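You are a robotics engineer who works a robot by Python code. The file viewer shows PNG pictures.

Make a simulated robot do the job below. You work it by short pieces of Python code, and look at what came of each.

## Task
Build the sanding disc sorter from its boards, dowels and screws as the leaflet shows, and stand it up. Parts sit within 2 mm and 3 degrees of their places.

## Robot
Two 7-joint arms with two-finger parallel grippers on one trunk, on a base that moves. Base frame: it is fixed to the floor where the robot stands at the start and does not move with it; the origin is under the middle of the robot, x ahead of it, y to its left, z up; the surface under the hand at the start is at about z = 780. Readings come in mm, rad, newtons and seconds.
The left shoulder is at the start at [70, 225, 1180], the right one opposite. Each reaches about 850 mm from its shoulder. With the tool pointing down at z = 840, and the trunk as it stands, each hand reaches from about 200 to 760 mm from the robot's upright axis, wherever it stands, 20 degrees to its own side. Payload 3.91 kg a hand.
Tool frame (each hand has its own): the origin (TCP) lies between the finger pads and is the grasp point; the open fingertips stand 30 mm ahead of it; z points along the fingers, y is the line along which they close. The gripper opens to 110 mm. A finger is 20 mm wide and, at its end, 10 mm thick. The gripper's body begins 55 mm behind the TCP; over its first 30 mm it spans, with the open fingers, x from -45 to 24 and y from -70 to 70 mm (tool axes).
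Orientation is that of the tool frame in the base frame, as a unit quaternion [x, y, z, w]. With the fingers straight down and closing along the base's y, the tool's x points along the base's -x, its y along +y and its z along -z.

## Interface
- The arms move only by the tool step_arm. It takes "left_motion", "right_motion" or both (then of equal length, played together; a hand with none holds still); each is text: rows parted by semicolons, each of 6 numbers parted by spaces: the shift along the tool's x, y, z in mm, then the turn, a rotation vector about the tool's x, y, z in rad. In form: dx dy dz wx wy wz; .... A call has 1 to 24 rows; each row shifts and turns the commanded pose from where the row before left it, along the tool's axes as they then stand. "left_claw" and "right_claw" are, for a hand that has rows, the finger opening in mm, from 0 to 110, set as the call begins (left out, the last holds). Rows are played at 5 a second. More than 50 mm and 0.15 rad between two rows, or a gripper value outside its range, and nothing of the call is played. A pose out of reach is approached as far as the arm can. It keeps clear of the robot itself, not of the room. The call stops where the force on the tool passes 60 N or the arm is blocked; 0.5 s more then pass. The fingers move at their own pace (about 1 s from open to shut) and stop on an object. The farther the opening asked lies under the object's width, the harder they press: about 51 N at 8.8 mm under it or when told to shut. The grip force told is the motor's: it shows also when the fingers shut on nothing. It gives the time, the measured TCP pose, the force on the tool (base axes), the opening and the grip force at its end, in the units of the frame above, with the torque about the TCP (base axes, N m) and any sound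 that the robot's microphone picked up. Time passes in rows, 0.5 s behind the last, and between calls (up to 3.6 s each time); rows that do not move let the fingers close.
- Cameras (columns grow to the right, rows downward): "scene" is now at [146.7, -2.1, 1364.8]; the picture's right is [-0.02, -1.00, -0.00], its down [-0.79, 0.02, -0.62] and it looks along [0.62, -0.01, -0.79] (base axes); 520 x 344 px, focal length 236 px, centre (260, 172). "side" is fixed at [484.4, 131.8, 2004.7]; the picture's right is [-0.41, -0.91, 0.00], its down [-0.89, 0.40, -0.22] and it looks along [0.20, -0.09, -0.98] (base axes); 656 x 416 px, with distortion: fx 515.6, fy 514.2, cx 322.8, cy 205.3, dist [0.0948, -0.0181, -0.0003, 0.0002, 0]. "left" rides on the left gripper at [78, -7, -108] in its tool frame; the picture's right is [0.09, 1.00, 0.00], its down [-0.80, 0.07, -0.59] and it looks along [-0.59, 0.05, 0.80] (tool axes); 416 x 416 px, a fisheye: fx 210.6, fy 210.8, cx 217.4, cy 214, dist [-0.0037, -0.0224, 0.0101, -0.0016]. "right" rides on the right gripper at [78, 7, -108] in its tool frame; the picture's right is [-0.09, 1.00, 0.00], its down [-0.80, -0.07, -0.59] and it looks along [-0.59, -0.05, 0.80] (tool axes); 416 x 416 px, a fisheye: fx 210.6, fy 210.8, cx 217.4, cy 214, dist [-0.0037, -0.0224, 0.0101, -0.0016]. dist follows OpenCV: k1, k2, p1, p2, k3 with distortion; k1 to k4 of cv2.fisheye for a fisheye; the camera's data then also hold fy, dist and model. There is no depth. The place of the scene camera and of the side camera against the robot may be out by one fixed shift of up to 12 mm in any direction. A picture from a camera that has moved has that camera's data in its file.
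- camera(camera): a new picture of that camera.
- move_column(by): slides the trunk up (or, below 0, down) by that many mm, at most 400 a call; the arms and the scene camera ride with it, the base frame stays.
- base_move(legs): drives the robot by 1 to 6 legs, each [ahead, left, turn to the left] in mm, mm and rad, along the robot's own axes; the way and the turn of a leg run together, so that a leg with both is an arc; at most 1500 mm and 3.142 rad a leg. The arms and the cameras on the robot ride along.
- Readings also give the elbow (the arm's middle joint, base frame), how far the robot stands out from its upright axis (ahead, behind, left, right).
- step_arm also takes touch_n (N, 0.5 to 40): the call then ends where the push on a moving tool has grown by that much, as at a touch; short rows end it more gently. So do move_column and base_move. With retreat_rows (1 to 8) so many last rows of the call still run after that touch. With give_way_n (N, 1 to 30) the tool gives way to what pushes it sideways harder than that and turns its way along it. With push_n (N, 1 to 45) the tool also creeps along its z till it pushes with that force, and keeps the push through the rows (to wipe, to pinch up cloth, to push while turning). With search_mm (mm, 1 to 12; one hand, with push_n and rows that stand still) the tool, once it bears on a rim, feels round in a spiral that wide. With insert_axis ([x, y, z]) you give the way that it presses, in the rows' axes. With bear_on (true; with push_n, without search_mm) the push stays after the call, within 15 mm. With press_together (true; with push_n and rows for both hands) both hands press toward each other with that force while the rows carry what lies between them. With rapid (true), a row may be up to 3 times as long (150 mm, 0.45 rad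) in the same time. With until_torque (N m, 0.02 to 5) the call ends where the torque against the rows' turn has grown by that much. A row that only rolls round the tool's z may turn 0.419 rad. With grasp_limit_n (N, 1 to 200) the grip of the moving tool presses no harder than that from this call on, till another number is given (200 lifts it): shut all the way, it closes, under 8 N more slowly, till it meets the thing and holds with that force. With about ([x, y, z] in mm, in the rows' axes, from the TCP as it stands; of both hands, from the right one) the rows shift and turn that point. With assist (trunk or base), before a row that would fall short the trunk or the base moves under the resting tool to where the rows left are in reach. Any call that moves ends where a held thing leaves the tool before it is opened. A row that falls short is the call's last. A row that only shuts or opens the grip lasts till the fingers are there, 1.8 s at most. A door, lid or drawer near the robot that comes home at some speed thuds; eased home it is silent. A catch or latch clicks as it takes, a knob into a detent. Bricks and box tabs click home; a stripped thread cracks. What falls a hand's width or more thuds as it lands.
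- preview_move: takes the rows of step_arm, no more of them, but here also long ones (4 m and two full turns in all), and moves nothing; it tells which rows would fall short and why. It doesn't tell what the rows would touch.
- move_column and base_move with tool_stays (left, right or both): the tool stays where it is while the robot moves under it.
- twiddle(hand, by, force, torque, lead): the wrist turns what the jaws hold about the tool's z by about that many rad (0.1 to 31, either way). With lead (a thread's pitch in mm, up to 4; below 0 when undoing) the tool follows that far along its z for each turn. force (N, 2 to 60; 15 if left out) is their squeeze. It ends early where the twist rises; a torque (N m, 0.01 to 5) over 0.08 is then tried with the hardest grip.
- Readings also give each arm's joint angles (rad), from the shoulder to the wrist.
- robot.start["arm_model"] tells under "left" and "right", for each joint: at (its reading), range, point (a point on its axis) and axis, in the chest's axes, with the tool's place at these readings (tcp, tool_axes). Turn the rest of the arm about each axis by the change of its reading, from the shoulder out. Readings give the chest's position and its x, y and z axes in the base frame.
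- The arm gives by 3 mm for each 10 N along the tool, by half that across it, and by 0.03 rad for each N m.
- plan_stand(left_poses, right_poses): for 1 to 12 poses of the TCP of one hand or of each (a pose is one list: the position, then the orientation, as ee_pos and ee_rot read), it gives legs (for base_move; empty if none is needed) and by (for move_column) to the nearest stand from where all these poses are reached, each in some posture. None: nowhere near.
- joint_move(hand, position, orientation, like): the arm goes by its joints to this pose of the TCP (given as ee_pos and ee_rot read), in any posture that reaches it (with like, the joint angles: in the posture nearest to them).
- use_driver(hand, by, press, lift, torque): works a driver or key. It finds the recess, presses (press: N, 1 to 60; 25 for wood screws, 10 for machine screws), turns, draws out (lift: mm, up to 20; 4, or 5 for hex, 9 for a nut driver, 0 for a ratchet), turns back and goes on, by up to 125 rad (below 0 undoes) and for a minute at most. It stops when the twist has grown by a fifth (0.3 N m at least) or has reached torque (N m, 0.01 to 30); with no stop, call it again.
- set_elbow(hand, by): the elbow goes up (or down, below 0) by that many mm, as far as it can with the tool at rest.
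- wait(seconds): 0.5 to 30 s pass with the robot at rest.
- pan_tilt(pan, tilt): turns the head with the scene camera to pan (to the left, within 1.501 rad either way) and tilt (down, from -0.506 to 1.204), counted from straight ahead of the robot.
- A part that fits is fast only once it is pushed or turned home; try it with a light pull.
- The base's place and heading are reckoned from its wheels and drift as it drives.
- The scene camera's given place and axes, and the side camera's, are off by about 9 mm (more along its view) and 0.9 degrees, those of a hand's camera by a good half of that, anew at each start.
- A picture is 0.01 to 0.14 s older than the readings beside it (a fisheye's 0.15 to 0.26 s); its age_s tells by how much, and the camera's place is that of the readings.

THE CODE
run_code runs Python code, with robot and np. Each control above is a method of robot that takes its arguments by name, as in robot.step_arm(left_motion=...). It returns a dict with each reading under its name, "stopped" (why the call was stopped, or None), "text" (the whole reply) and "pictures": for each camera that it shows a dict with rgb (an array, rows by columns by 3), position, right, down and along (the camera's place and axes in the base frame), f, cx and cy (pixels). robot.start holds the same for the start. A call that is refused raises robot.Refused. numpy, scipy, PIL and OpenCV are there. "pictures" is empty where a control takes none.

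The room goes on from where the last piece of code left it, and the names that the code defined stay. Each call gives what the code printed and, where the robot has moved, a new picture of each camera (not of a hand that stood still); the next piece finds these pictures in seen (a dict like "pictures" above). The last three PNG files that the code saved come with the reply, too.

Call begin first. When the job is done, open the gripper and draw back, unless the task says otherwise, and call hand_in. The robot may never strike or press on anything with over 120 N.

Request:
begin()

```text
The code runs in /workdir/runs/start0.
t: 0.0
left_ee_pos: [565.8, 209.6, 1065.9]
left_ee_rot: [0.0, 1.0, 0.0, 0.0]
left_contact_force: [0.7, -0.3, 0.4]
left_moment: [0.0, -0.01, 0.01]
left_finger_gap: 110.2
left_finger_force: 0.1
left_joint angles: [2.203, 0.464, -2.147, 1.333, -1.461, 0.597, 2.309]
left_elbow: [301.8, 342.4, 1332.2]
right_ee_pos: [404.0, -183.3, 1042.6]
right_ee_rot: [0.0, 1.0, 0.0, -0.001]
right_contact_force: [-0.7, -0.1, 0.1]
right_moment: [0.0, -0.03, 0.0]
right_finger_gap: 109.9
right_finger_force: 0.1
right_joint angles: [2.279, 0.81, -1.948, 2.11, -1.463, 0.482, 2.808]
right_elbow: [242.3, -428.7, 1314.6]
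trunk travel left (down, up): [-675.0, 265.0]
robot x, y, heading: [1.0, 1.5, 0.002]
stands out: [618.0, 265.0, 425.0, 502.0]
chest position: [6.1, 0.5, 1180.4]
chest axes: [[1.0, 0.0, -0.0043], [0.0, 1.0, 0.0002], [0.0043, -0.0002, 1.0]]
head pan, tilt: [-0.021, 0.901]
at 0 s; pictures: scene, right, left, side
```

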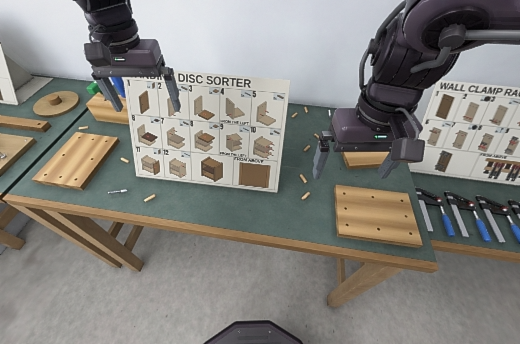

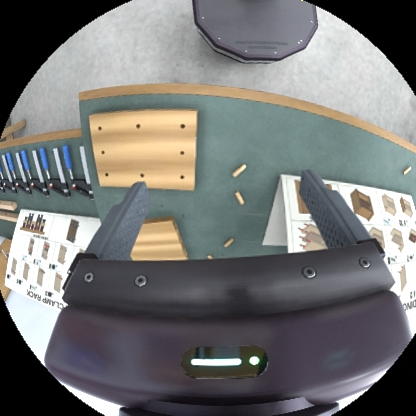

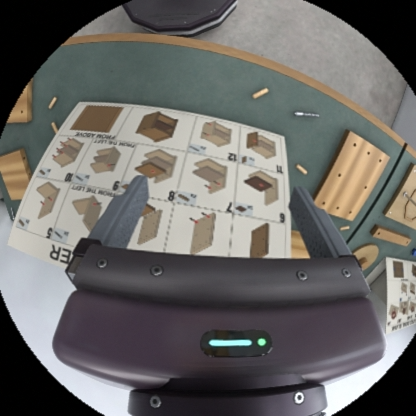

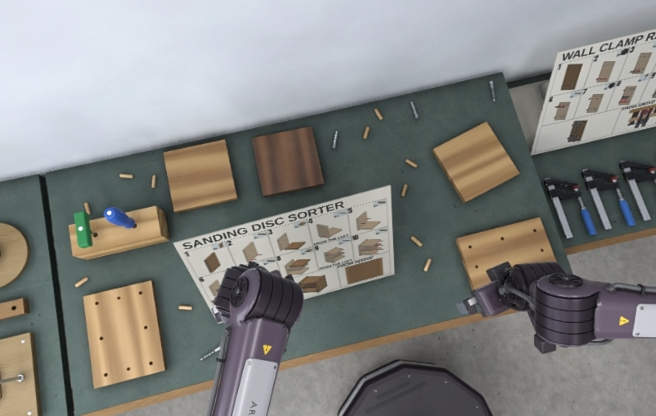

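```python
import numpy as np, cv2, os, json
from PIL import Image
print(robot.start.keys())
for k,v in robot.start.items():
    if k not in('pictures','text'): print(k,v)
for k,p in robot.start['pictures'].items():
    print(k,{a:(b if a!='rgb' else b.shape) for a,b in p.items()})
def up(img,s,box=None):
    if box is not None:
        x0,y0,x1,y1=box; img=img[y0:y1,x0:x1]
    return cv2.resize(img,None,fx=s,fy=s,interpolation=cv2.INTER_CUBIC)
def save(img,name):
    Image.fromarray(img).save(name)
P=robot.start['pictures']
save(up(P['side']['rgb'],2.5),'a.png')
save(up(P['scene']['rgb'],7,(110,60,300,200)),'b.png')
save(up(P['left']['rgb'][::-1,::-1].copy(),4,(100,140,416,330)),'c.png')
print(dir(robot))
```

```text
dict_keys(['stopped', 'text', 't', 'left_ee_pos', 'left_ee_rot', 'left_contact_force', 'left_moment', 'left_finger_gap', 'left_finger_force', 'left_joint angles', 'left_elbow', 'right_ee_pos', 'right_ee_rot', 'right_contact_force', 'right_moment', 'right_finger_gap', 'right_finger_force', 'right_joint angles', 'right_elbow', 'trunk travel left (down, up)', 'robot x, y, heading', 'stands out', 'chest position', 'chest axes', 'head pan, tilt', 'pictures', 'arm_model'])
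stopped None
t 0.0
left_ee_pos [565.8, 209.6, 1065.9]
left_ee_rot [0.0, 1.0, 0.0, 0.0]
left_contact_force [0.7, -0.3, 0.4]
left_moment [0.0, -0.01, 0.01]
left_finger_gap 110.2
left_finger_force 0.1
left_joint angles [2.203, 0.464, -2.147, 1.333, -1.461, 0.597, 2.309]
left_elbow [301.8, 342.4, 1332.2]
right_ee_pos [404.0, -183.3, 1042.6]
right_ee_rot [0.0, 1.0, 0.0, -0.001]
right_contact_force [-0.7, -0.1, 0.1]
right_moment [0.0, -0.03, 0.0]
right_finger_gap 109.9
right_finger_force 0.1
right_joint angles [2.279, 0.81, -1.948, 2.11, -1.463, 0.482, 2.808]
right_elbow [242.3, -428.7, 1314.6]
trunk travel left (down, up) [-675.0, 265.0]
robot x, y, heading [1.0, 1.5, 0.002]
stands out [618.0, 265.0, 425.0, 502.0]
chest position [6.1, 0.5, 1180.4]
chest axes [[1.0, 0.0, -0.0043], [0.0, 1.0, 0.0002], [0.0043, -0.0002, 1.0]]
head pan, tilt [-0.021, 0.901]
arm_model {'left': {'at': [2.20191, 0.46391, -2.14588, 1.33378, -1.46136, 0.59673, 2.30994], 'range': [[-1.15192, 2.96706], [-0.40143, 2.56563], [-2.56563, 2.56563], [0.03491, 2.51327], [-1.46608, 1.46608], [-2.00713, 2.00713], [-3.00197, 3.00197]], 'point': [[65.0, 155.2, 0.4], [65.0, 225.2, 0.4], [129.7, 265.5, 48.2], [293.4, 344.5, 155.3], [525.8, 178.8, 142.7], [554.7, 209.9, 80.8], [555.1, 209.9, 25.8]], 'axis': [[0.0, -1.0, 0.0002], [-0.5934, 0.0002, 0.8049], [-0.7198, -0.4476, -0.5306], [0.3021, 0.4863, -0.8199], [-0.5529, -0.6113, -0.5662], [-0.7389, 0.6738, -0.0059], [-0.0079, 0.0002, 1.0]], 'slides': [False, False, False, False, False, False, False], 'tcp': [556.2, 209.9, -109.2], 'tool_axes': [[-1.0, 0.0002, -0.0079], [0.0002, 1.0, -0.0002], [0.0079, -0.0002, -1.0]]}, 'right': {'at': [2.2794, 0.80913, -1.94814, 2.11098, -1.46206, 0.48223, 2.80754], 'range': [[-1.15192, 2.96706], [-0.40143, 2.56563], [-2.56563, 2.56563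], [0.03491, 2.51327], [-1.46608, 1.46608], [-2.00713, 2.00713], [-3.00197, 3.00197]], 'point': [[65.0, -154.8, 0.5], [65.0, -224.8, 0.5], [111.9, -289.9, 41.1], [236.6, -429.0, 139.2], [360.0, -172.0, 121.8], [393.4, -183.4, 55.6], [393.8, -183.5, 0.6]], 'axis': [[0.0, -1.0, 0.0002], [0.654, -0.0001, -0.7565], [0.5221, -0.7236, 0.4515], [-0.4062, 0.2545, 0.8776], [0.8334, -0.2906, 0.47], [0.3284, 0.9445, 0.0017], [0.0072, -0.0007, -1.0]], 'slides': [False, False, False, False, False, False, False], 'tcp': [394.7, -183.6, -134.4], 'tool_axes': [[-1.0, 0.0006, -0.0072], [0.0006, 1.0, -0.0007], [0.0072, -0.0007, -1.0]]}}
scene {'position': array([ 146.7,   -2.1, 1364.8]), 'right': array([-2.040e-02, -9.998e-01, -1.000e-04]), 'down': array([-0.786 ,  0.0161, -0.618 ]), 'along': array([ 0.6179, -0.0125, -0.7861]), 'f': 235.5, 'cx': 260.0, 'cy': 172.0, 'age_s': 0.042, 'rgb': (344, 520, 3)}
right {'position': array([ 325.5, -176.8, 1150.2]), 'right': array([ 0.0882,  0.9961, -0.001 ]), 'down': array([ 0.8024, -0.0704,  0.5925]), 'along': array([ 0.5902, -0.0531, -0.8055]), 'f': 210.6, 'cx': 217.4, 'cy': 214.0, 'fy': 210.8, 'dist': array([-0.0037, -0.0224,  0.0101, -0.0016]), 'model': 'fisheye', 'age_s': 0.209, 'rgb': (416, 416, 3)}
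left {'position': array([ 487.1,  201.9, 1174. ]), 'right': array([-0.0877,  0.9961,  0.0013]), 'down': array([0.8012, 0.0698, 0.5943]), 'along': array([ 0.592 ,  0.0532, -0.8043]), 'f': 210.6, 'cx': 217.4, 'cy': 214.0, 'fy': 210.8, 'dist': array([-0.0037, -0.0224,  0.0101, -0.0016]), 'model': 'fisheye', 'age_s': 0.232, 'rgb': (416, 416, 3)}
side {'position': array([ 484.4,  131.8, 2004.7]), 'right': array([-0.4105, -0.9119,  0.    ]), 'down': array([-0.8902,  0.4008, -0.2166]), 'along': array([ 0.1975, -0.0889, -0.9763]), 'f': 515.6, 'cx': 322.8, 'cy': 205.3, 'fy': 514.2, 'dist': array([ 0.0948, -0.0181, -0.0003,  0.0002,  0.    ]), 'model': 'radial', 'age_s': 0.037, 'rgb': (416, 656, 3)}
['Refused', '__class__', '__delattr__', '__dict__', '__dir__', '__doc__', '__eq__', '__firstlineno__', '__format__', '__ge__', '__getattr__', '__getattribute__', '__getstate__', '__gt__', '__hash__', '__init__', '__init_subclass__', '__le__', '__lt__', '__module__', '__ne__', '__new__', '__reduce__', '__reduce_ex__', '__repr__', '__setattr__', '__sizeof__', '__static_attributes__', '__str__', '__subclasshook__', '__weakref__', '_answer', '_n', 'start']
at 0 s; pictures: a.png, b.png, c.png
```

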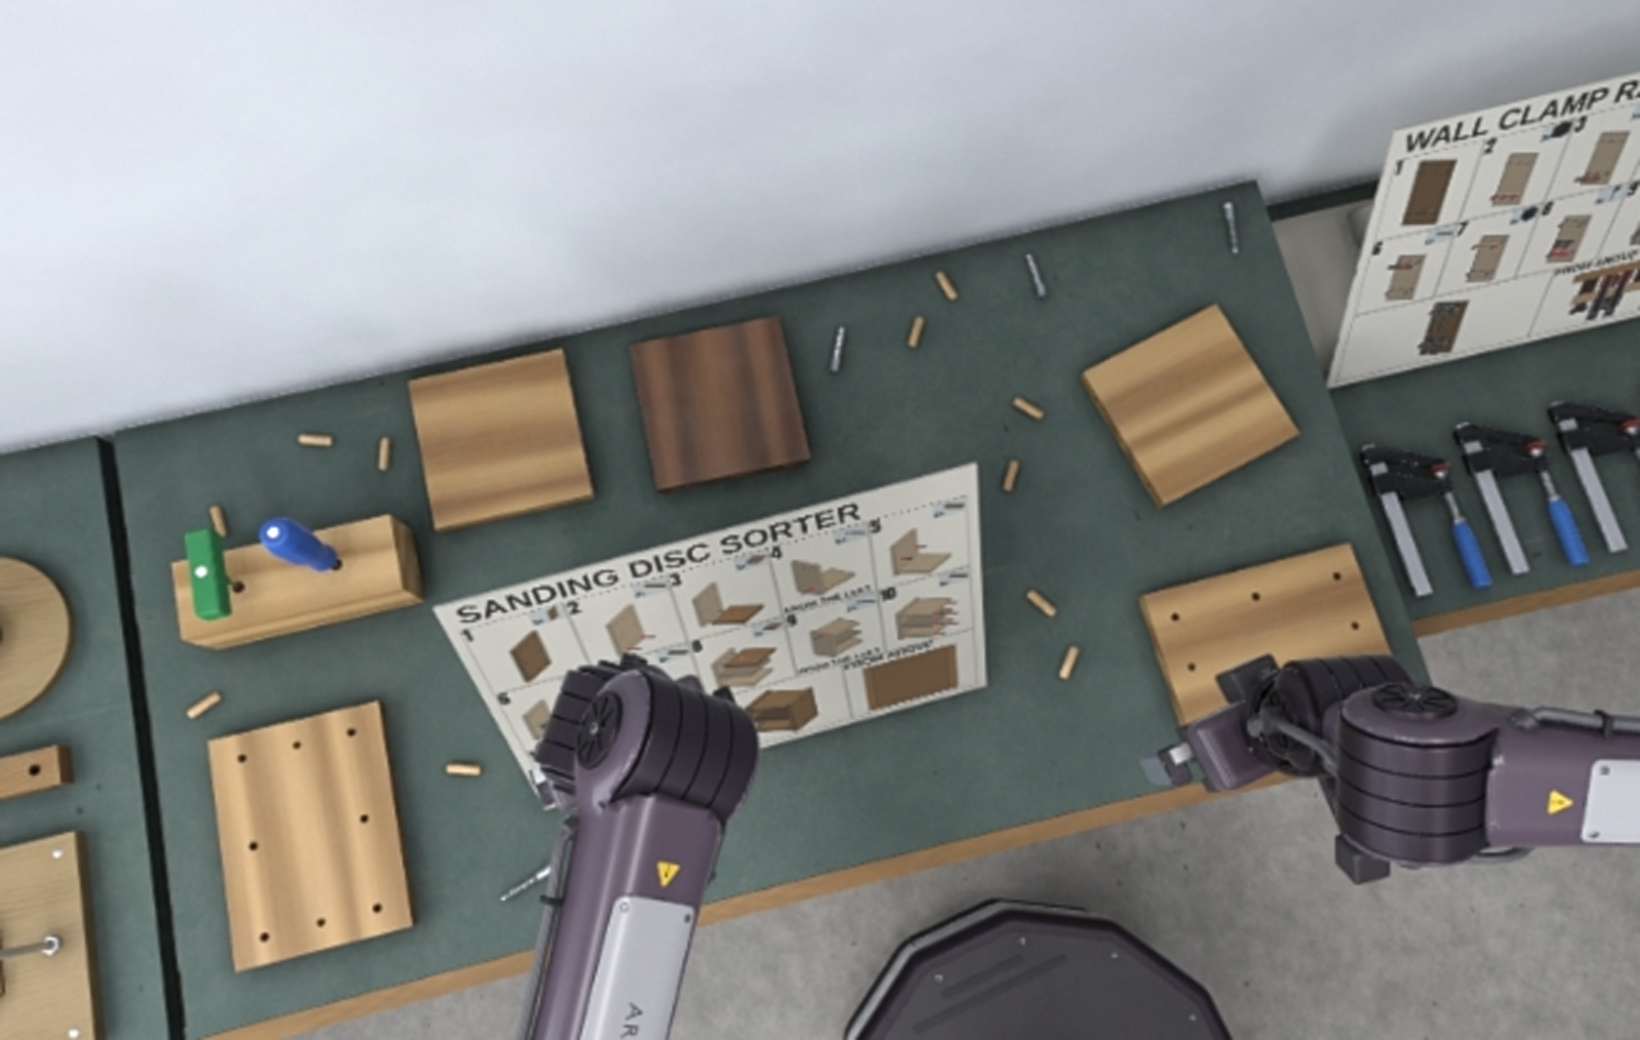

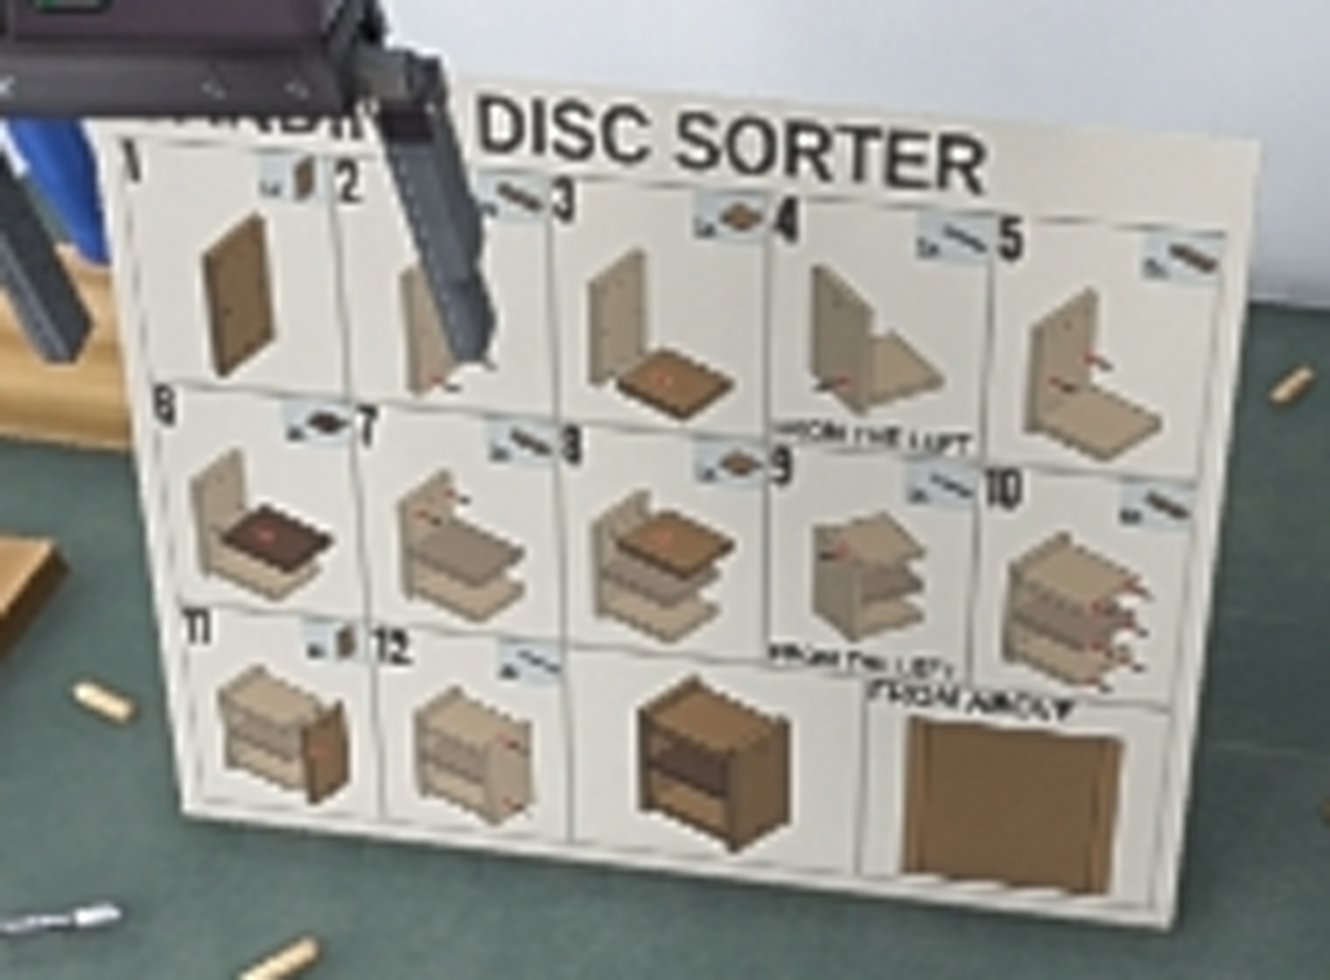

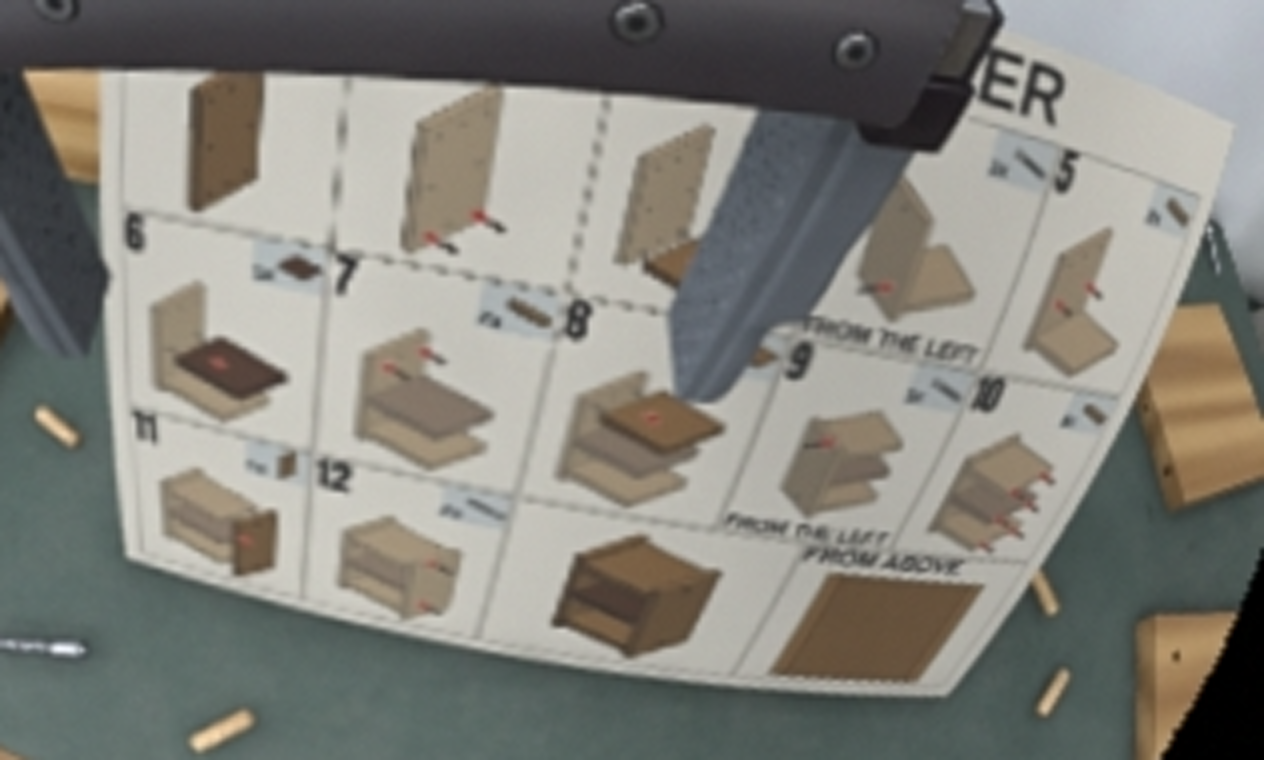

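```python
lib = r'''
import numpy as np, cv2, os, json, datetime, pickle
from PIL import Image
from scipy.spatial.transform import Rotation as Rot, Slerp
from scipy.optimize import least_squares
np.set_printoptions(precision=2,suppress=True,linewidth=160)
A=lambda *a: np.array(a if len(a)>1 else a[0],float)
def unit(v):
    v=np.array(v,float); return v/np.linalg.norm(v)
def up(img,s,box=None,interp=cv2.INTER_CUBIC):
    if box is not None:
        x0,y0,x1,y1=[int(b) for b in box]; img=img[max(y0,0):y1,max(x0,0):x1]
    return cv2.resize(np.ascontiguousarray(img),None,fx=s,fy=s,interpolation=interp)
def save(img,name):
    Image.fromarray(np.ascontiguousarray(img).astype(np.uint8)).save(name)
def camR(c):
    M=np.stack([c['right'],c['down'],c['along']],1)
    u,s,vt=np.linalg.svd(M); return u@vt
def projc(c,Q):
    fx=c['f']; fy=c.get('fy',fx); m=c.get('model',None)
    if m=='fisheye':
        r=np.hypot(Q[...,0],Q[...,1])+1e-12; th=np.arctan2(r,Q[...,2]); k=c['dist']
        td=th*(1+k[0]*th**2+k[1]*th**4+k[2]*th**6+k[3]*th**8)
        x=Q[...,0]/r*td; y=Q[...,1]/r*td
    else:
        x=Q[...,0]/Q[...,2]; y=Q[...,1]/Q[...,2]
        if m=='radial':
            k1,k2,p1,p2,k3=c['dist']; r2=x*x+y*y; g=1+k1*r2+k2*r2**2+k3*r2**3
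            x,y=x*g+2*p1*x*y+p2*(r2+2*x*x), y*g+p1*(r2+2*y*y)+2*p2*x*y
    return np.stack([c['cx']+fx*x,c['cy']+fy*y],-1)
def proj(c,Pw):
    return projc(c,(np.array(Pw,float)-c['position'])@camR(c))
def rayc(c,uv):
    uv=np.array(uv,float); fx=c['f']; fy=c.get('fy',fx); m=c.get('model',None)
    x=(uv[...,0]-c['cx'])/fx; y=(uv[...,1]-c['cy'])/fy
    if m=='fisheye':
        td=np.hypot(x,y)+1e-12; th=td.copy(); k=c['dist']
        for i in range(20):
            th=td/(1+k[0]*th**2+k[1]*th**4+k[2]*th**6+k[3]*th**8)
        d=np.stack([x/td*np.sin(th),y/td*np.sin(th),np.cos(th)],-1)
    else:
        if m=='radial':
            k1,k2,p1,p2,k3=c['dist']; x0,y0=x,y
            for i in range(20):
                r2=x*x+y*y; g=1+k1*r2+k2*r2**2+k3*r2**3
                x,y=(x0-(2*p1*x*y+p2*(r2+2*x*x)))/g,(y0-(p1*(r2+2*y*y)+2*p2*x*y))/g
        d=np.stack([x,y,np.ones_like(x)],-1); d=d/np.linalg.norm(d,axis=-1,keepdims=True)
    return d
def ray(c,uv): return rayc(c,uv)@camR(c).T
def onz(c,uv,z):
    d=ray(c,uv); t=(z-c['position'][2])/d[...,2]
    return c['position']+d*t[...,None]
def onplane(c,uv,p0,n):
    d=ray(c,uv); t=((np.array(p0)-c['position'])@n)/(d@n)
    return c['position']+d*np.array(t)[...,None]
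def tri(obs):
    M=np.zeros((3,3)); b=np.zeros(3)
    for c,uv in obs:
        d=ray(c,uv); N=np.eye(3)-np.outer(d,d); M+=N; b+=N@c['position']
    p=np.linalg.solve(M,b)
    return p,[float(np.linalg.norm(proj(c,p)-uv)) for c,uv in obs]
def planeview(c,o,ex,ey,w,h,s):
    # picture of the plane: pixel (i,j) = o+ex*(i/s-w/2)+ey*(j/s-h/2)
    i,j=np.meshgrid(np.arange(int(w*s))/s-w/2,np.arange(int(h*s))/s-h/2)
    Pw=np.array(o,float)+i[...,None]*np.array(ex,float)+j[...,None]*np.array(ey,float)
    uv=proj(c,Pw).astype(np.float32)
    return cv2.remap(c['rgb'],uv[...,0],uv[...,1],cv2.INTER_CUBIC)
'''
open('/workdir/lib0.py','w').write(lib) if os.access('/workdir',os.W_OK) else open('lib0.py','w').write(lib)
exec(lib)
S=P['side']
def sp(x,y,z): return onz(S,A((x+.5)/2.5-.5,(y+.5)/2.5-.5),z)
pts={'tab_bl':(115,435,780),'tab_br':(1255,181,780),'tab_front1':(200,1030,780),'tab_front2':(1200,785,780),'tab_fl':(183,1035,780),'tab_r':(1430,680,780),
'leaf_br':(986,686,780),'leaf_bl':(545,808,780)}
for k,v in pts.items(): print(k,sp(*v))
for nm,cs in {'sideL':[(208,741),(380,701),(413,925),(236,970)],'sideR':[(1141,597),(1351,544)],'shA':[(409,381),(563,349),(593,495),(436,528)],'dark':[(630,344),(779,318),(809,459),(659,489)],'shB':[(1083,373),(1216,305),(1299,433),(1164,503)]}.items():
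    q=np.array([sp(x,y,798) for x,y in cs]); print(nm,q[:,:2].tolist().__repr__()[:0],q[:,:2].round().tolist(),np.linalg.norm(q-np.roll(q,-1,0),axis=1))
for x,y in [(315,440),(384,454),(218,520),(204,704),(463,770),(946,285),(916,332),(1028,408),(1011,476),(1041,602),(1069,662)]: print('dowel',sp(x,y,784))
for x,y in [(838,349),(1036,275),(1231,227),(525,884)]: print('screw',sp(x,y,784))
```

```text
tab_bl [1077.    596.27  780.  ]
tab_br [ 862.23 -535.77  780.  ]
tab_front1 [529.03 690.71 780.  ]
tab_front2 [ 350.94 -203.35  780.  ]
tab_fl [531.38 704.79 780.  ]
tab_r [ 351.39 -440.49  780.  ]
leaf_br [511.47 -64.51 780.  ]
leaf_bl [578.24 354.37 780.  ]
sideL  [[759.0, 603.0], [729.0, 453.0], [532.0, 492.0], [562.0, 641.0]] [153.38 200.77 151.86 200.83]
sideR  [[527.0, -231.0], [493.0, -431.0]] [203.62 203.62]
shA  [[1009.0, 321.0], [979.0, 173.0], [830.0, 202.0], [861.0, 349.0]] [150.98 151.63 150.43 150.43]
dark  [[957.0, 111.0], [922.0, -34.0], [778.0, -2.0], [810.0, 142.0]] [149.06 147.65 147.37 150.6 ]
shB  [[747.0, -281.0], [756.0, -431.0], [608.0, -441.0], [599.0, -292.0]] [149.35 148.69 148.43 148.71]
dowel [994.62 426.06 784.  ]
dowel [954.67 371.11 784.  ]
dowel [956.36 534.91 784.  ]
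dowel [795.66 601.39 784.  ]
dowel [640.92 409.31 784.  ]
dowel [ 889.94 -203.21  784.  ]
dowel [ 857.2  -154.58  784.  ]
dowel [ 740.07 -221.1   784.  ]
dowel [ 684.74 -175.47  784.  ]
dowel [ 561.69 -146.54  784.  ]
dowel [ 499.93 -144.83  784.  ]
screw [873.   -76.19 784.  ]
screw [ 862.15 -289.84  784.  ]
screw [ 826.87 -488.99  784.  ]
screw [523.45 393.96 784.  ]
at 0 s; pictures: none, as the robot has not moved
```

```python
C=P['scene']
f2=lambda x,y,s,o=(0,0): A((x+.5)/s-.5+o[0],(y+.5)/s-.5+o[1])
print(tri([(S,f2(976,464,2.5)),(C,f2(1260,142,7,(110,60)))]))
print(tri([(S,f2(433,606,2.5)),(C,f2(100,100,7,(110,60)))]))
print(tri([(S,f2(986,686,2.5)),(C,f2(1172,930,7,(110,60)))]))
print(tri([(S,f2(1069,662,2.5)),(C,A(306,196))]))
lib1=r'''
ST={'last':robot.start}
LOG=[]
def upd(r):
    ST['last']=r
    LOG.append({k:v for k,v in r.items() if k not in('pictures',)})
    return r
def L(): return ST['last']
def pose(h,r=None):
    r=r or L()
    return A(r[h+'_ee_pos']),Rot.from_quat(r[h+'_ee_rot']).as_matrix()
def quat(R): return [float(x) for x in Rot.from_matrix(R).as_quat()]
def Rz(a): return Rot.from_rotvec([0,0,a]).as_matrix()
def Rv(v): return Rot.from_rotvec(np.array(v,float)).as_matrix()
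def rv(R): return Rot.from_matrix(R).as_rotvec()
RD=np.diag([-1.,1,-1])
def down(yaw=0): return Rz(yaw)@RD
def frame(z,y=None,x=None):
    z=unit(z)
    if y is not None:
        y=unit(np.array(y,float)-z*(z@np.array(y,float))); x=np.cross(y,z)
    else:
        x=unit(np.array(x,float)-z*(z@np.array(x,float))); y=np.cross(z,x)
    return np.stack([x,y,z],1)
def interp(p0,R0,p1,R1,ds=40,da=0.12,n=None):
    w=rv(R0.T@R1)
    n=n or max(1,int(np.ceil(max(np.linalg.norm(p1-p0)/ds,np.linalg.norm(w)/da))))
    return [(p0+(p1-p0)*k/n,R0@Rv(w*k/n)) for k in range(1,n+1)]
def torows(p0,R0,ps):
    rows=[]
    for p,R in ps:
        rows.append(np.r_[R0.T@(p-p0),rv(R0.T@R)]); p0,R0=p,R
    return rows
def fmt(rows): return '; '.join(' '.join('%.5f'%x for x in r) for r in rows)
def show(h=None,r=None):
    r=r or L()
    for hh in ([h] if h else ['left','right']):
        p,R=pose(hh,r)
        print(hh,'p',p,'z',np.round(R[:,2],3).tolist(),'y',np.round(R[:,1],3).tolist(),'F',r[hh+'_contact_force'],'M',r[hh+'_moment'],'gap',r[hh+'_finger_gap'],r[hh+'_finger_force'],'q',r[hh+'_joint angles'])
    if r.get('stopped'): print('STOPPED',r['stopped'])
def extra(r=None):
    r=r or L()
    keys=('t:','left_','right_','trunk travel','robot x','stands out','chest','head pan')
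    s=[l for l in r['text'].split('\n') if not l.startswith(keys) and l.strip()]
    if s: print('   >>',' | '.join(s))
def step(h,rows,claw=None,**kw):
    a={h+'_motion':fmt(rows)}
    if claw is not None: a[h+'_claw']=claw
    return upd(robot.step_arm(**a,**kw))
def path(h,way,claw=None,ds=40,da=0.12,quiet=True,**kw):
    p0,R0=pose(h); ps=[]; p,R=p0,R0
    for q,Q in way:
        q=p if q is None else A(q); Q=R if Q is None else Q
        ps+=interp(p,R,q,Q,ds,da); p,R=q,Q
    rows=torows(p0,R0,ps)
    for i in range(0,len(rows),24):
        r=step(h,rows[i:i+24],claw,**kw)
        if r['stopped']: print('STOPPED',r['stopped']); extra(r); return r
    pm,Rm=pose(h); e=np.linalg.norm(pm-p); ea=np.linalg.norm(rv(Rm.T@R))
    if e>3 or ea>0.03: print('SHORT',h,pm-p,round(ea,3)); extra(r)
    return r
def goto(h,p,R=None,**kw): return path(h,[(p,R)],**kw)
def rel(h,d,R=None,**kw): return goto(h,pose(h)[0]+A(d),R,**kw)
def grip(h,w,n=6,**kw): return step(h,[np.zeros(6)]*n,claw=w,**kw)
def prev(h,way):
    p0,R0=pose(h); ps=[]; p,R=p0,R0
    for q,Q in way:
        q=p if q is None else A(q); Q=R if Q is None else Q
        ps.append((q,Q)); p,R=q,Q
    r=robot.preview_move(**{h+'_motion':fmt(torows(p0,R0,ps))}); return r['text']
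def cam(name):
    r=robot.camera(camera=name); c=dict(r['pictures'][name]); c['name']=name
    if name in('left','right'): c['tcp']=pose(name,r) if name+'_ee_pos' in r else pose(name)
    return c
AM=robot.start['arm_model']
def fk(h,q,pts=False):
    m=AM[h]; R=np.eye(3); t=np.zeros(3); out=[]; axs=[]
    for i in range(7):
        a=unit(m['axis'][i]); p=A(m['point'][i]); Ri=Rv(a*(q[i]-m['at'][i]))
        out.append(R@p+t); axs.append(R@a)
        t=R@(p-Ri@p)+t; R=R@Ri
    p=R@A(m['tcp'])+t; Rt=R@np.array(m['tool_axes']).T
    return (p,Rt,np.array(out),np.array(axs)) if pts else (p,Rt)
def chest(r=None):
    r=r or L(); return A(r['chest position']),np.array(r['chest axes']).T
'''
exec(lib1)
for h in ('left','right'):
    p,R=fk(h,L()[h+'_joint angles']); c,Rc=chest(); print(c+Rc@p,Rc@R)
    print(fk(h,np.zeros(7),True))
r=robot.camera(camera='left'); print(r.keys()); print(r['text'])
```

```text
(array([ 658.02,  -83.66, 1063.53]), [0.8652998129525517, 0.6965099984082005])
(array([ 726.84,  331.57, 1045.38]), [2.396975204179826, 1.821558723439596])
(array([510.73, -58.72, 807.62]), [0.5898671961802107, 0.48193296781576916])
(array([ 499.7 , -139.41,  803.45]), [0.43354943270769253, 0.358825138996514])
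[ 562.12  210.84 1069.26] [[-1.  0.  0.]
 [ 0.  1.  0.]
 [-0.  0. -1.]]
(array([  68.73,  225.21, -849.67]), array([[-1., -0.,  0.],
       [-0.,  1.,  0.],
       [-0.,  0., -1.]]), array([[  65.  ,  155.2 ,    0.4 ],
       [  65.01,  225.2 ,    0.38],
       [  65.48,  225.22,  -89.59],
       [  86.38,  225.14, -299.53],
       [  67.51,  225.17, -584.6 ],
       [  67.88,  225.2 , -659.66],
       [  68.13,  225.17, -714.66]]), array([[ 0., -1.,  0.],
       [ 1.,  0.,  0.],
       [-0.,  0.,  1.],
       [-0., -1.,  0.],
       [ 1.,  0.,  0.],
       [ 0., -1.,  0.],
       [-0., -0.,  1.]]))
[ 400.45 -183.44 1044.33] [[-1.  0.  0.]
 [ 0.  1. -0.]
 [-0. -0. -1.]]
(array([  68.62, -225.08, -849.38]), array([[-1., -0.,  0.],
       [-0.,  1., -0.],
       [-0., -0., -1.]]), array([[  65.  , -154.8 ,    0.5 ],
       [  64.99, -224.8 ,    0.52],
       [  65.41, -224.87,  -89.4 ],
       [  86.38, -224.94, -299.36],
       [  67.61, -225.  , -584.36],
       [  67.9 , -225.1 , -659.38],
       [  68.11, -225.05, -714.38]]), array([[ 0., -1.,  0.],
       [-1.,  0., -0.],
       [ 0., -0., -1.],
       [ 0., -1.,  0.],
       [-1., -0., -0.],
       [ 0., -1.,  0.],
       [ 0., -0., -1.]]))
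dict_keys(['stopped', 'text', 'taken', 'pictures'])
taken
at 0 s; pictures: none, as the robot has not moved
```

```python
lib2=r'''
# working frame W (bench): p_W = WR @ p_base + Wt
WF={'a':0.197,'t':np.zeros(3)}
def WR(): return Rz(WF['a'])
def rawpose(h,r=None):
    r=r or L()
    return A(r[h+'_ee_pos']),Rot.from_quat(r[h+'_ee_rot']).as_matrix()
def pose(h,r=None):
    p,R=rawpose(h,r); return WR()@p+WF['t'],WR()@R
def tobase(p,R): return WR().T@(A(p)-WF['t']),WR().T@R
def force(h,r=None): return WR()@A((r or L())[h+'_contact_force'])
def moment(h,r=None): return WR()@A((r or L())[h+'_moment'])
def gap(h): return L()[h+'_finger_gap']
def qs(h): return A(L()[h+'_joint angles'])
def chest(r=None):
    r=r or L(); return WR()@A(r['chest position'])+WF['t'],WR()@np.array(r['chest axes']).T
def basepose(r=None):
    x,y,a=(r or L())['robot x, y, heading']; p=WR()@A(x,y,0)+WF['t']; return A(p[0],p[1],a+WF['a'])
def show(h=None,r=None):
    r=r or L()
    for hh in ([h] if h else ['left','right']):
        p,R=pose(hh,r)
        print(hh,'p',p,'z',np.round(R[:,2],3).tolist(),'y',np.round(R[:,1],3).tolist(),'F',force(hh,r).round(1),'M',moment(hh,r),'gap',r[hh+'_finger_gap'],r[hh+'_finger_force'],'q',qs(hh))
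    if not h: print('base',basepose().round(3).tolist(),'chest z',chest()[0][2].round(1),'t',r['t'])
    if r.get('stopped'): print('STOPPED',r['stopped'])
CAL={}
def wcam(c,name):
    c=dict(c); c['name']=name
    c['position']=WR()@c['position']+WF['t']
    for k in('right','down','along'): c[k]=WR()@c[k]
    if name in('left','right'):
        c['tcp']=pose(name); c['gap']=gap(name)
        if name in CAL: setcal(c,CAL[name])
    c['chest']=chest(); c['basepose']=basepose()
    return c
def setcal(c,cal):
    p,R=c['tcp']; c['position']=p+R@cal['p']; M=R@cal['R']
    c['right'],c['down'],c['along']=M[:,0],M[:,1],M[:,2]
    for k in('f','fy','cx','cy'):
        if k in cal: c[k]=cal[k]
    return c
def cam(name,n=1):
    cs=[robot.camera(camera=name)['pictures'][name] for i in range(n)]
    c=wcam(cs[0],name)
    if n>1: c['rgb']=np.mean([x['rgb'].astype(float) for x in cs],0).round().astype(np.uint8)
    return c
def drive(u,v,a=0,**kw):
    b=basepose(); d=Rz(-b[2])@A(u-b[0],v-b[1],0); da=a-b[2]
    legs=[]
    if abs(da)>0.01: 
        legs.append([0,0,float(da)]); d=Rz(-da)@d
    if np.linalg.norm(d)>2: legs.append([float(d[0]),float(d[1]),0])
    if not legs: return L()
    r=upd(robot.base_move(legs=legs,**kw))
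    if r['stopped']: print('STOPPED',r['stopped']); extra(r)
    return r
def column(by,**kw):
    r=upd(robot.move_column(by=float(by),**kw))
    if r['stopped']: print('STOPPED',r['stopped']); extra(r)
    return r
def wait(s=0.5): return upd(robot.wait(seconds=s))
def jmove(h,p,R,like=None):
    pb,Rb=tobase(p,R); kw={} if like is None else {'like':[float(x) for x in like]}
    r=upd(robot.joint_move(hand=h,position=[float(x) for x in pb],orientation=quat(Rb),**kw))
    if r['stopped']: print('STOPPED',r['stopped']); extra(r)
    return r
'''
exec(lib2)
S0=wcam(P['side'],'side')
r=column(120); print(r['text'])
r=drive(0,150,0); print(r['text']); show()
```

```text
t: 2.0
left_ee_pos: [565.3, 208.8, 1185.5]
left_ee_rot: [0.0, 1.0, 0.0, -0.001]
left_contact_force: [-0.6, 0.2, 0.1]
left_moment: [-0.02, -0.02, 0.01]
left_finger_gap: 110.2
left_finger_force: 0.0
left_joint angles: [2.201, 0.466, -2.143, 1.335, -1.463, 0.595, 2.311]
left_elbow: [296.5, 347.3, 1453.0]
right_ee_pos: [404.3, -184.5, 1160.9]
right_ee_rot: [0.0, 1.0, 0.0, -0.002]
right_contact_force: [-0.1, 0.4, 0.3]
right_moment: [0.03, 0.0, 0.01]
right_finger_gap: 109.9
right_finger_force: 0.0
right_joint angles: [2.281, 0.812, -1.951, 2.112, -1.461, 0.483, 2.806]
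right_elbow: [239.4, -429.7, 1439.8]
trunk travel left (down, up): [-795.0, 145.0]
robot x, y, heading: [1.0, 1.5, 0.002]
stands out: [618.0, 265.0, 426.0, 503.0]
chest position: [6.6, 0.8, 1300.0]
chest axes: [[1.0, 0.0, -0.0045], [0.0, 1.0, 0.0001], [0.0045, -0.0001, 1.0]]
head pan, tilt: [-0.021, 0.901]
t: 4.8
left_ee_pos: [626.2, 233.2, 1185.1]
left_ee_rot: [0.103, 0.995, 0.0, -0.001]
left_contact_force: [0.5, 0.4, 0.2]
left_moment: [-0.02, -0.01, 0.02]
left_finger_gap: 110.2
left_finger_force: 0.0
left_joint angles: [2.201, 0.464, -2.145, 1.332, -1.464, 0.597, 2.307]
left_elbow: [391.6, 417.3, 1452.2]
right_ee_pos: [386.2, -118.9, 1161.6]
right_ee_rot: [0.104, 0.995, 0.0, -0.001]
right_contact_force: [0.2, -0.3, 0.6]
right_moment: [0.02, 0.01, -0.02]
right_finger_gap: 109.9
right_finger_force: 0.1
right_joint angles: [2.281, 0.808, -1.95, 2.112, -1.461, 0.483, 2.808]
right_elbow: [177.7, -323.2, 1435.9]
trunk travel left (down, up): [-795.0, 145.0]
robot x, y, heading: [31.1, 140.1, -0.205]
stands out: [618.0, 265.0, 426.0, 501.0]
chest position: [34.1, 143.0, 1299.1]
chest axes: [[0.9787, -0.2054, -0.0043], [0.2054, 0.9787, -0.0006], [0.0044, -0.0003, 1.0]]
head pan, tilt: [-0.021, 0.901]
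left p [ 568.44  351.25 1185.1 ] z [-0.002, -0.0, -1.0] y [0.009, 1.0, -0.0] F [0.4 0.5 0.2] M [-0.02 -0.01  0.02] gap 110.2 0.0 q [ 2.2   0.46 -2.15  1.33 -1.46  0.6   2.31]
right p [ 402.    -41.01 1161.6 ] z [-0.002, -0.0, -1.0] y [0.011, 1.0, -0.0] F [ 0.3 -0.3  0.6] M [ 0.02  0.01 -0.02] gap 109.9 0.1 q [ 2.28  0.81 -1.95  2.11 -1.46  0.48  2.81]
base [3.077, 143.477, -0.008] chest z 1299.1 t 4.8
at 5 s; pictures: scene, right, left, side
```

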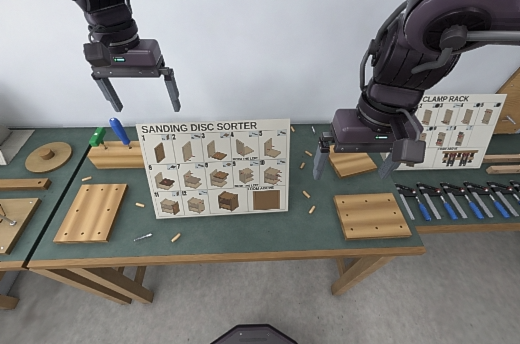

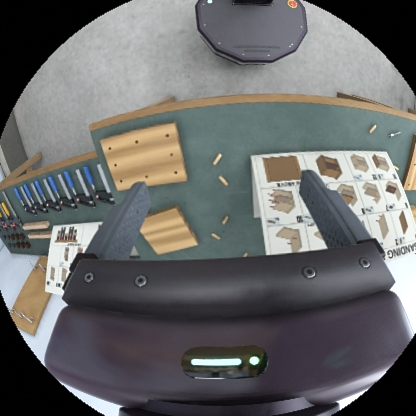

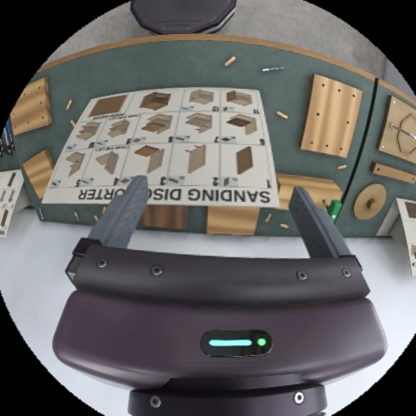

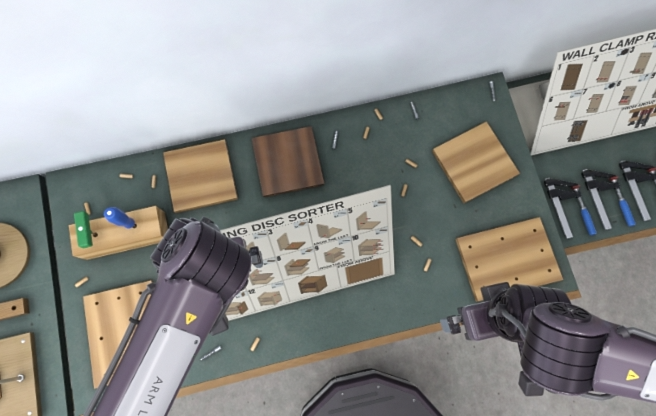

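```python
def tilt(a,yaw=0): return Rz(yaw)@Rv([0,-a,0])@RD
le=A(0.52,0,0.854); ln=A(-0.854,0,0.52); l0=A(495,0,780)
def leafpose(s,v,d=75): return l0+le*(s+78)+ln*d+A(0,v,0), tilt(1.0)
VIEWS=[]
VIEWS+= [cam('left'),cam('right')]
p,R=leafpose(200,380)
print(p,prev('left',[(A(540,370,1150),tilt(0.6)),(p,R)]))
path('left',[(A(540,370,1150),tilt(0.6)),(p,R)]); show('left')
c=cam('left'); VIEWS.append(c)
save(planeview(c,l0+le*160+A(0,330,0),A(0,-1,0),-le,340,340,3),'a.png')
```

```text
[ 575.51  380.   1056.41] every row is in reach
left p [ 574.61  379.61 1056.8 ] z [0.843, -0.002, -0.538] y [-0.001, 1.0, -0.004] F [ 0.3 -0.3  0.5] M [-0.03  0.03 -0.01] gap 110.2 0.0 q [ 1.8   1.13 -2.18  2.1  -0.34 -0.82  2.09]
at 8 s; pictures: scene, left, side, a.png
```

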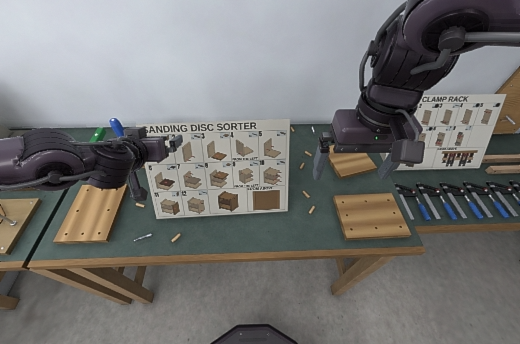

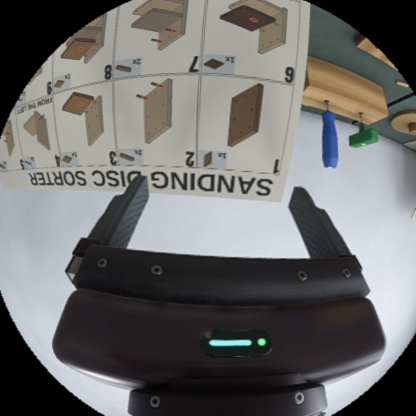

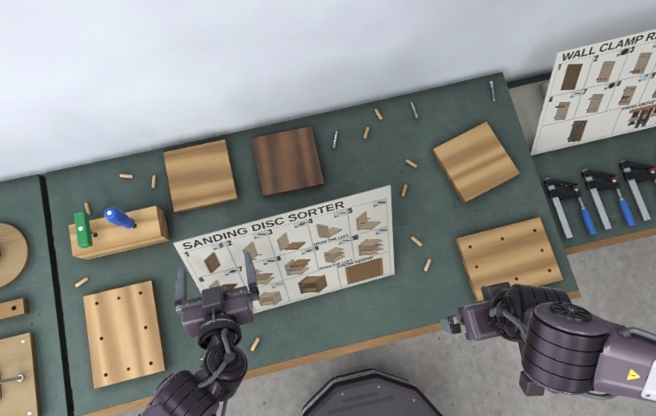

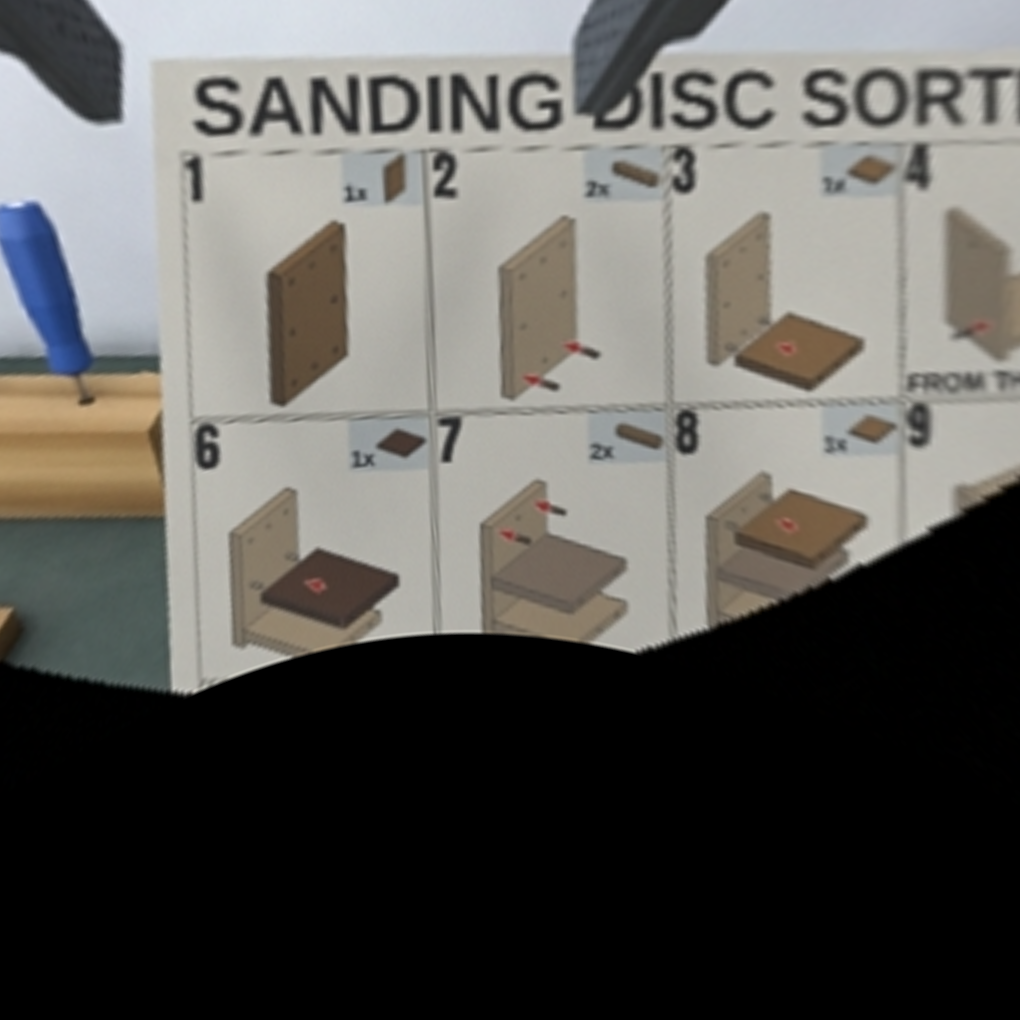

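```python
p,R=leafpose(170,170)
goto('left',p,R); show('left')
c=cam('left'); VIEWS.append(c)
save(planeview(c,l0+le*195+A(0,170,0),A(0,-1,0),-le,280,200,4.5),'a.png')
p,R=leafpose(70,170)
goto('left',p,R); show('left')
c=cam('left'); VIEWS.append(c)
save(planeview(c,l0+le*90+A(0,170,0),A(0,-1,0),-le,280,200,4.5),'b.png')
p,R=leafpose(70,330)
goto('left',p,R); show('left')
c=cam('left'); VIEWS.append(c)
save(planeview(c,l0+le*90+A(0,330,0),A(0,-1,0),-le,280,200,4.5),'c.png')
```

```text
left p [ 558.17  169.73 1032.9 ] z [0.84, 0.004, -0.543] y [-0.003, 1.0, 0.003] F [0.3 0.1 0.8] M [ 0.01  0.02 -0.03] gap 110.2 0.1 q [ 1.3   0.46 -1.58  1.85 -1.04 -1.23  2.6 ]
left p [508.64 170.66 943.3 ] z [0.843, -0.003, -0.538] y [0.006, 1.0, 0.004] F [ 0.6 -0.3 -0.1] M [ 0.01 -0.01 -0.01] gap 110.2 0.0 q [ 1.33  0.42 -1.98  1.86 -0.62 -1.32  2.55]
left p [505.8  330.49 944.2 ] z [0.843, 0.003, -0.539] y [-0.004, 1.0, -0.002] F [0.7 0.2 0.3] M [-0.01  0.02  0.01] gap 110.2 0.0 q [ 1.68  0.8  -2.58  2.09  0.29 -1.09  1.96]
at 13 s; pictures: scene, left, side, a.png, b.png, c.png
```

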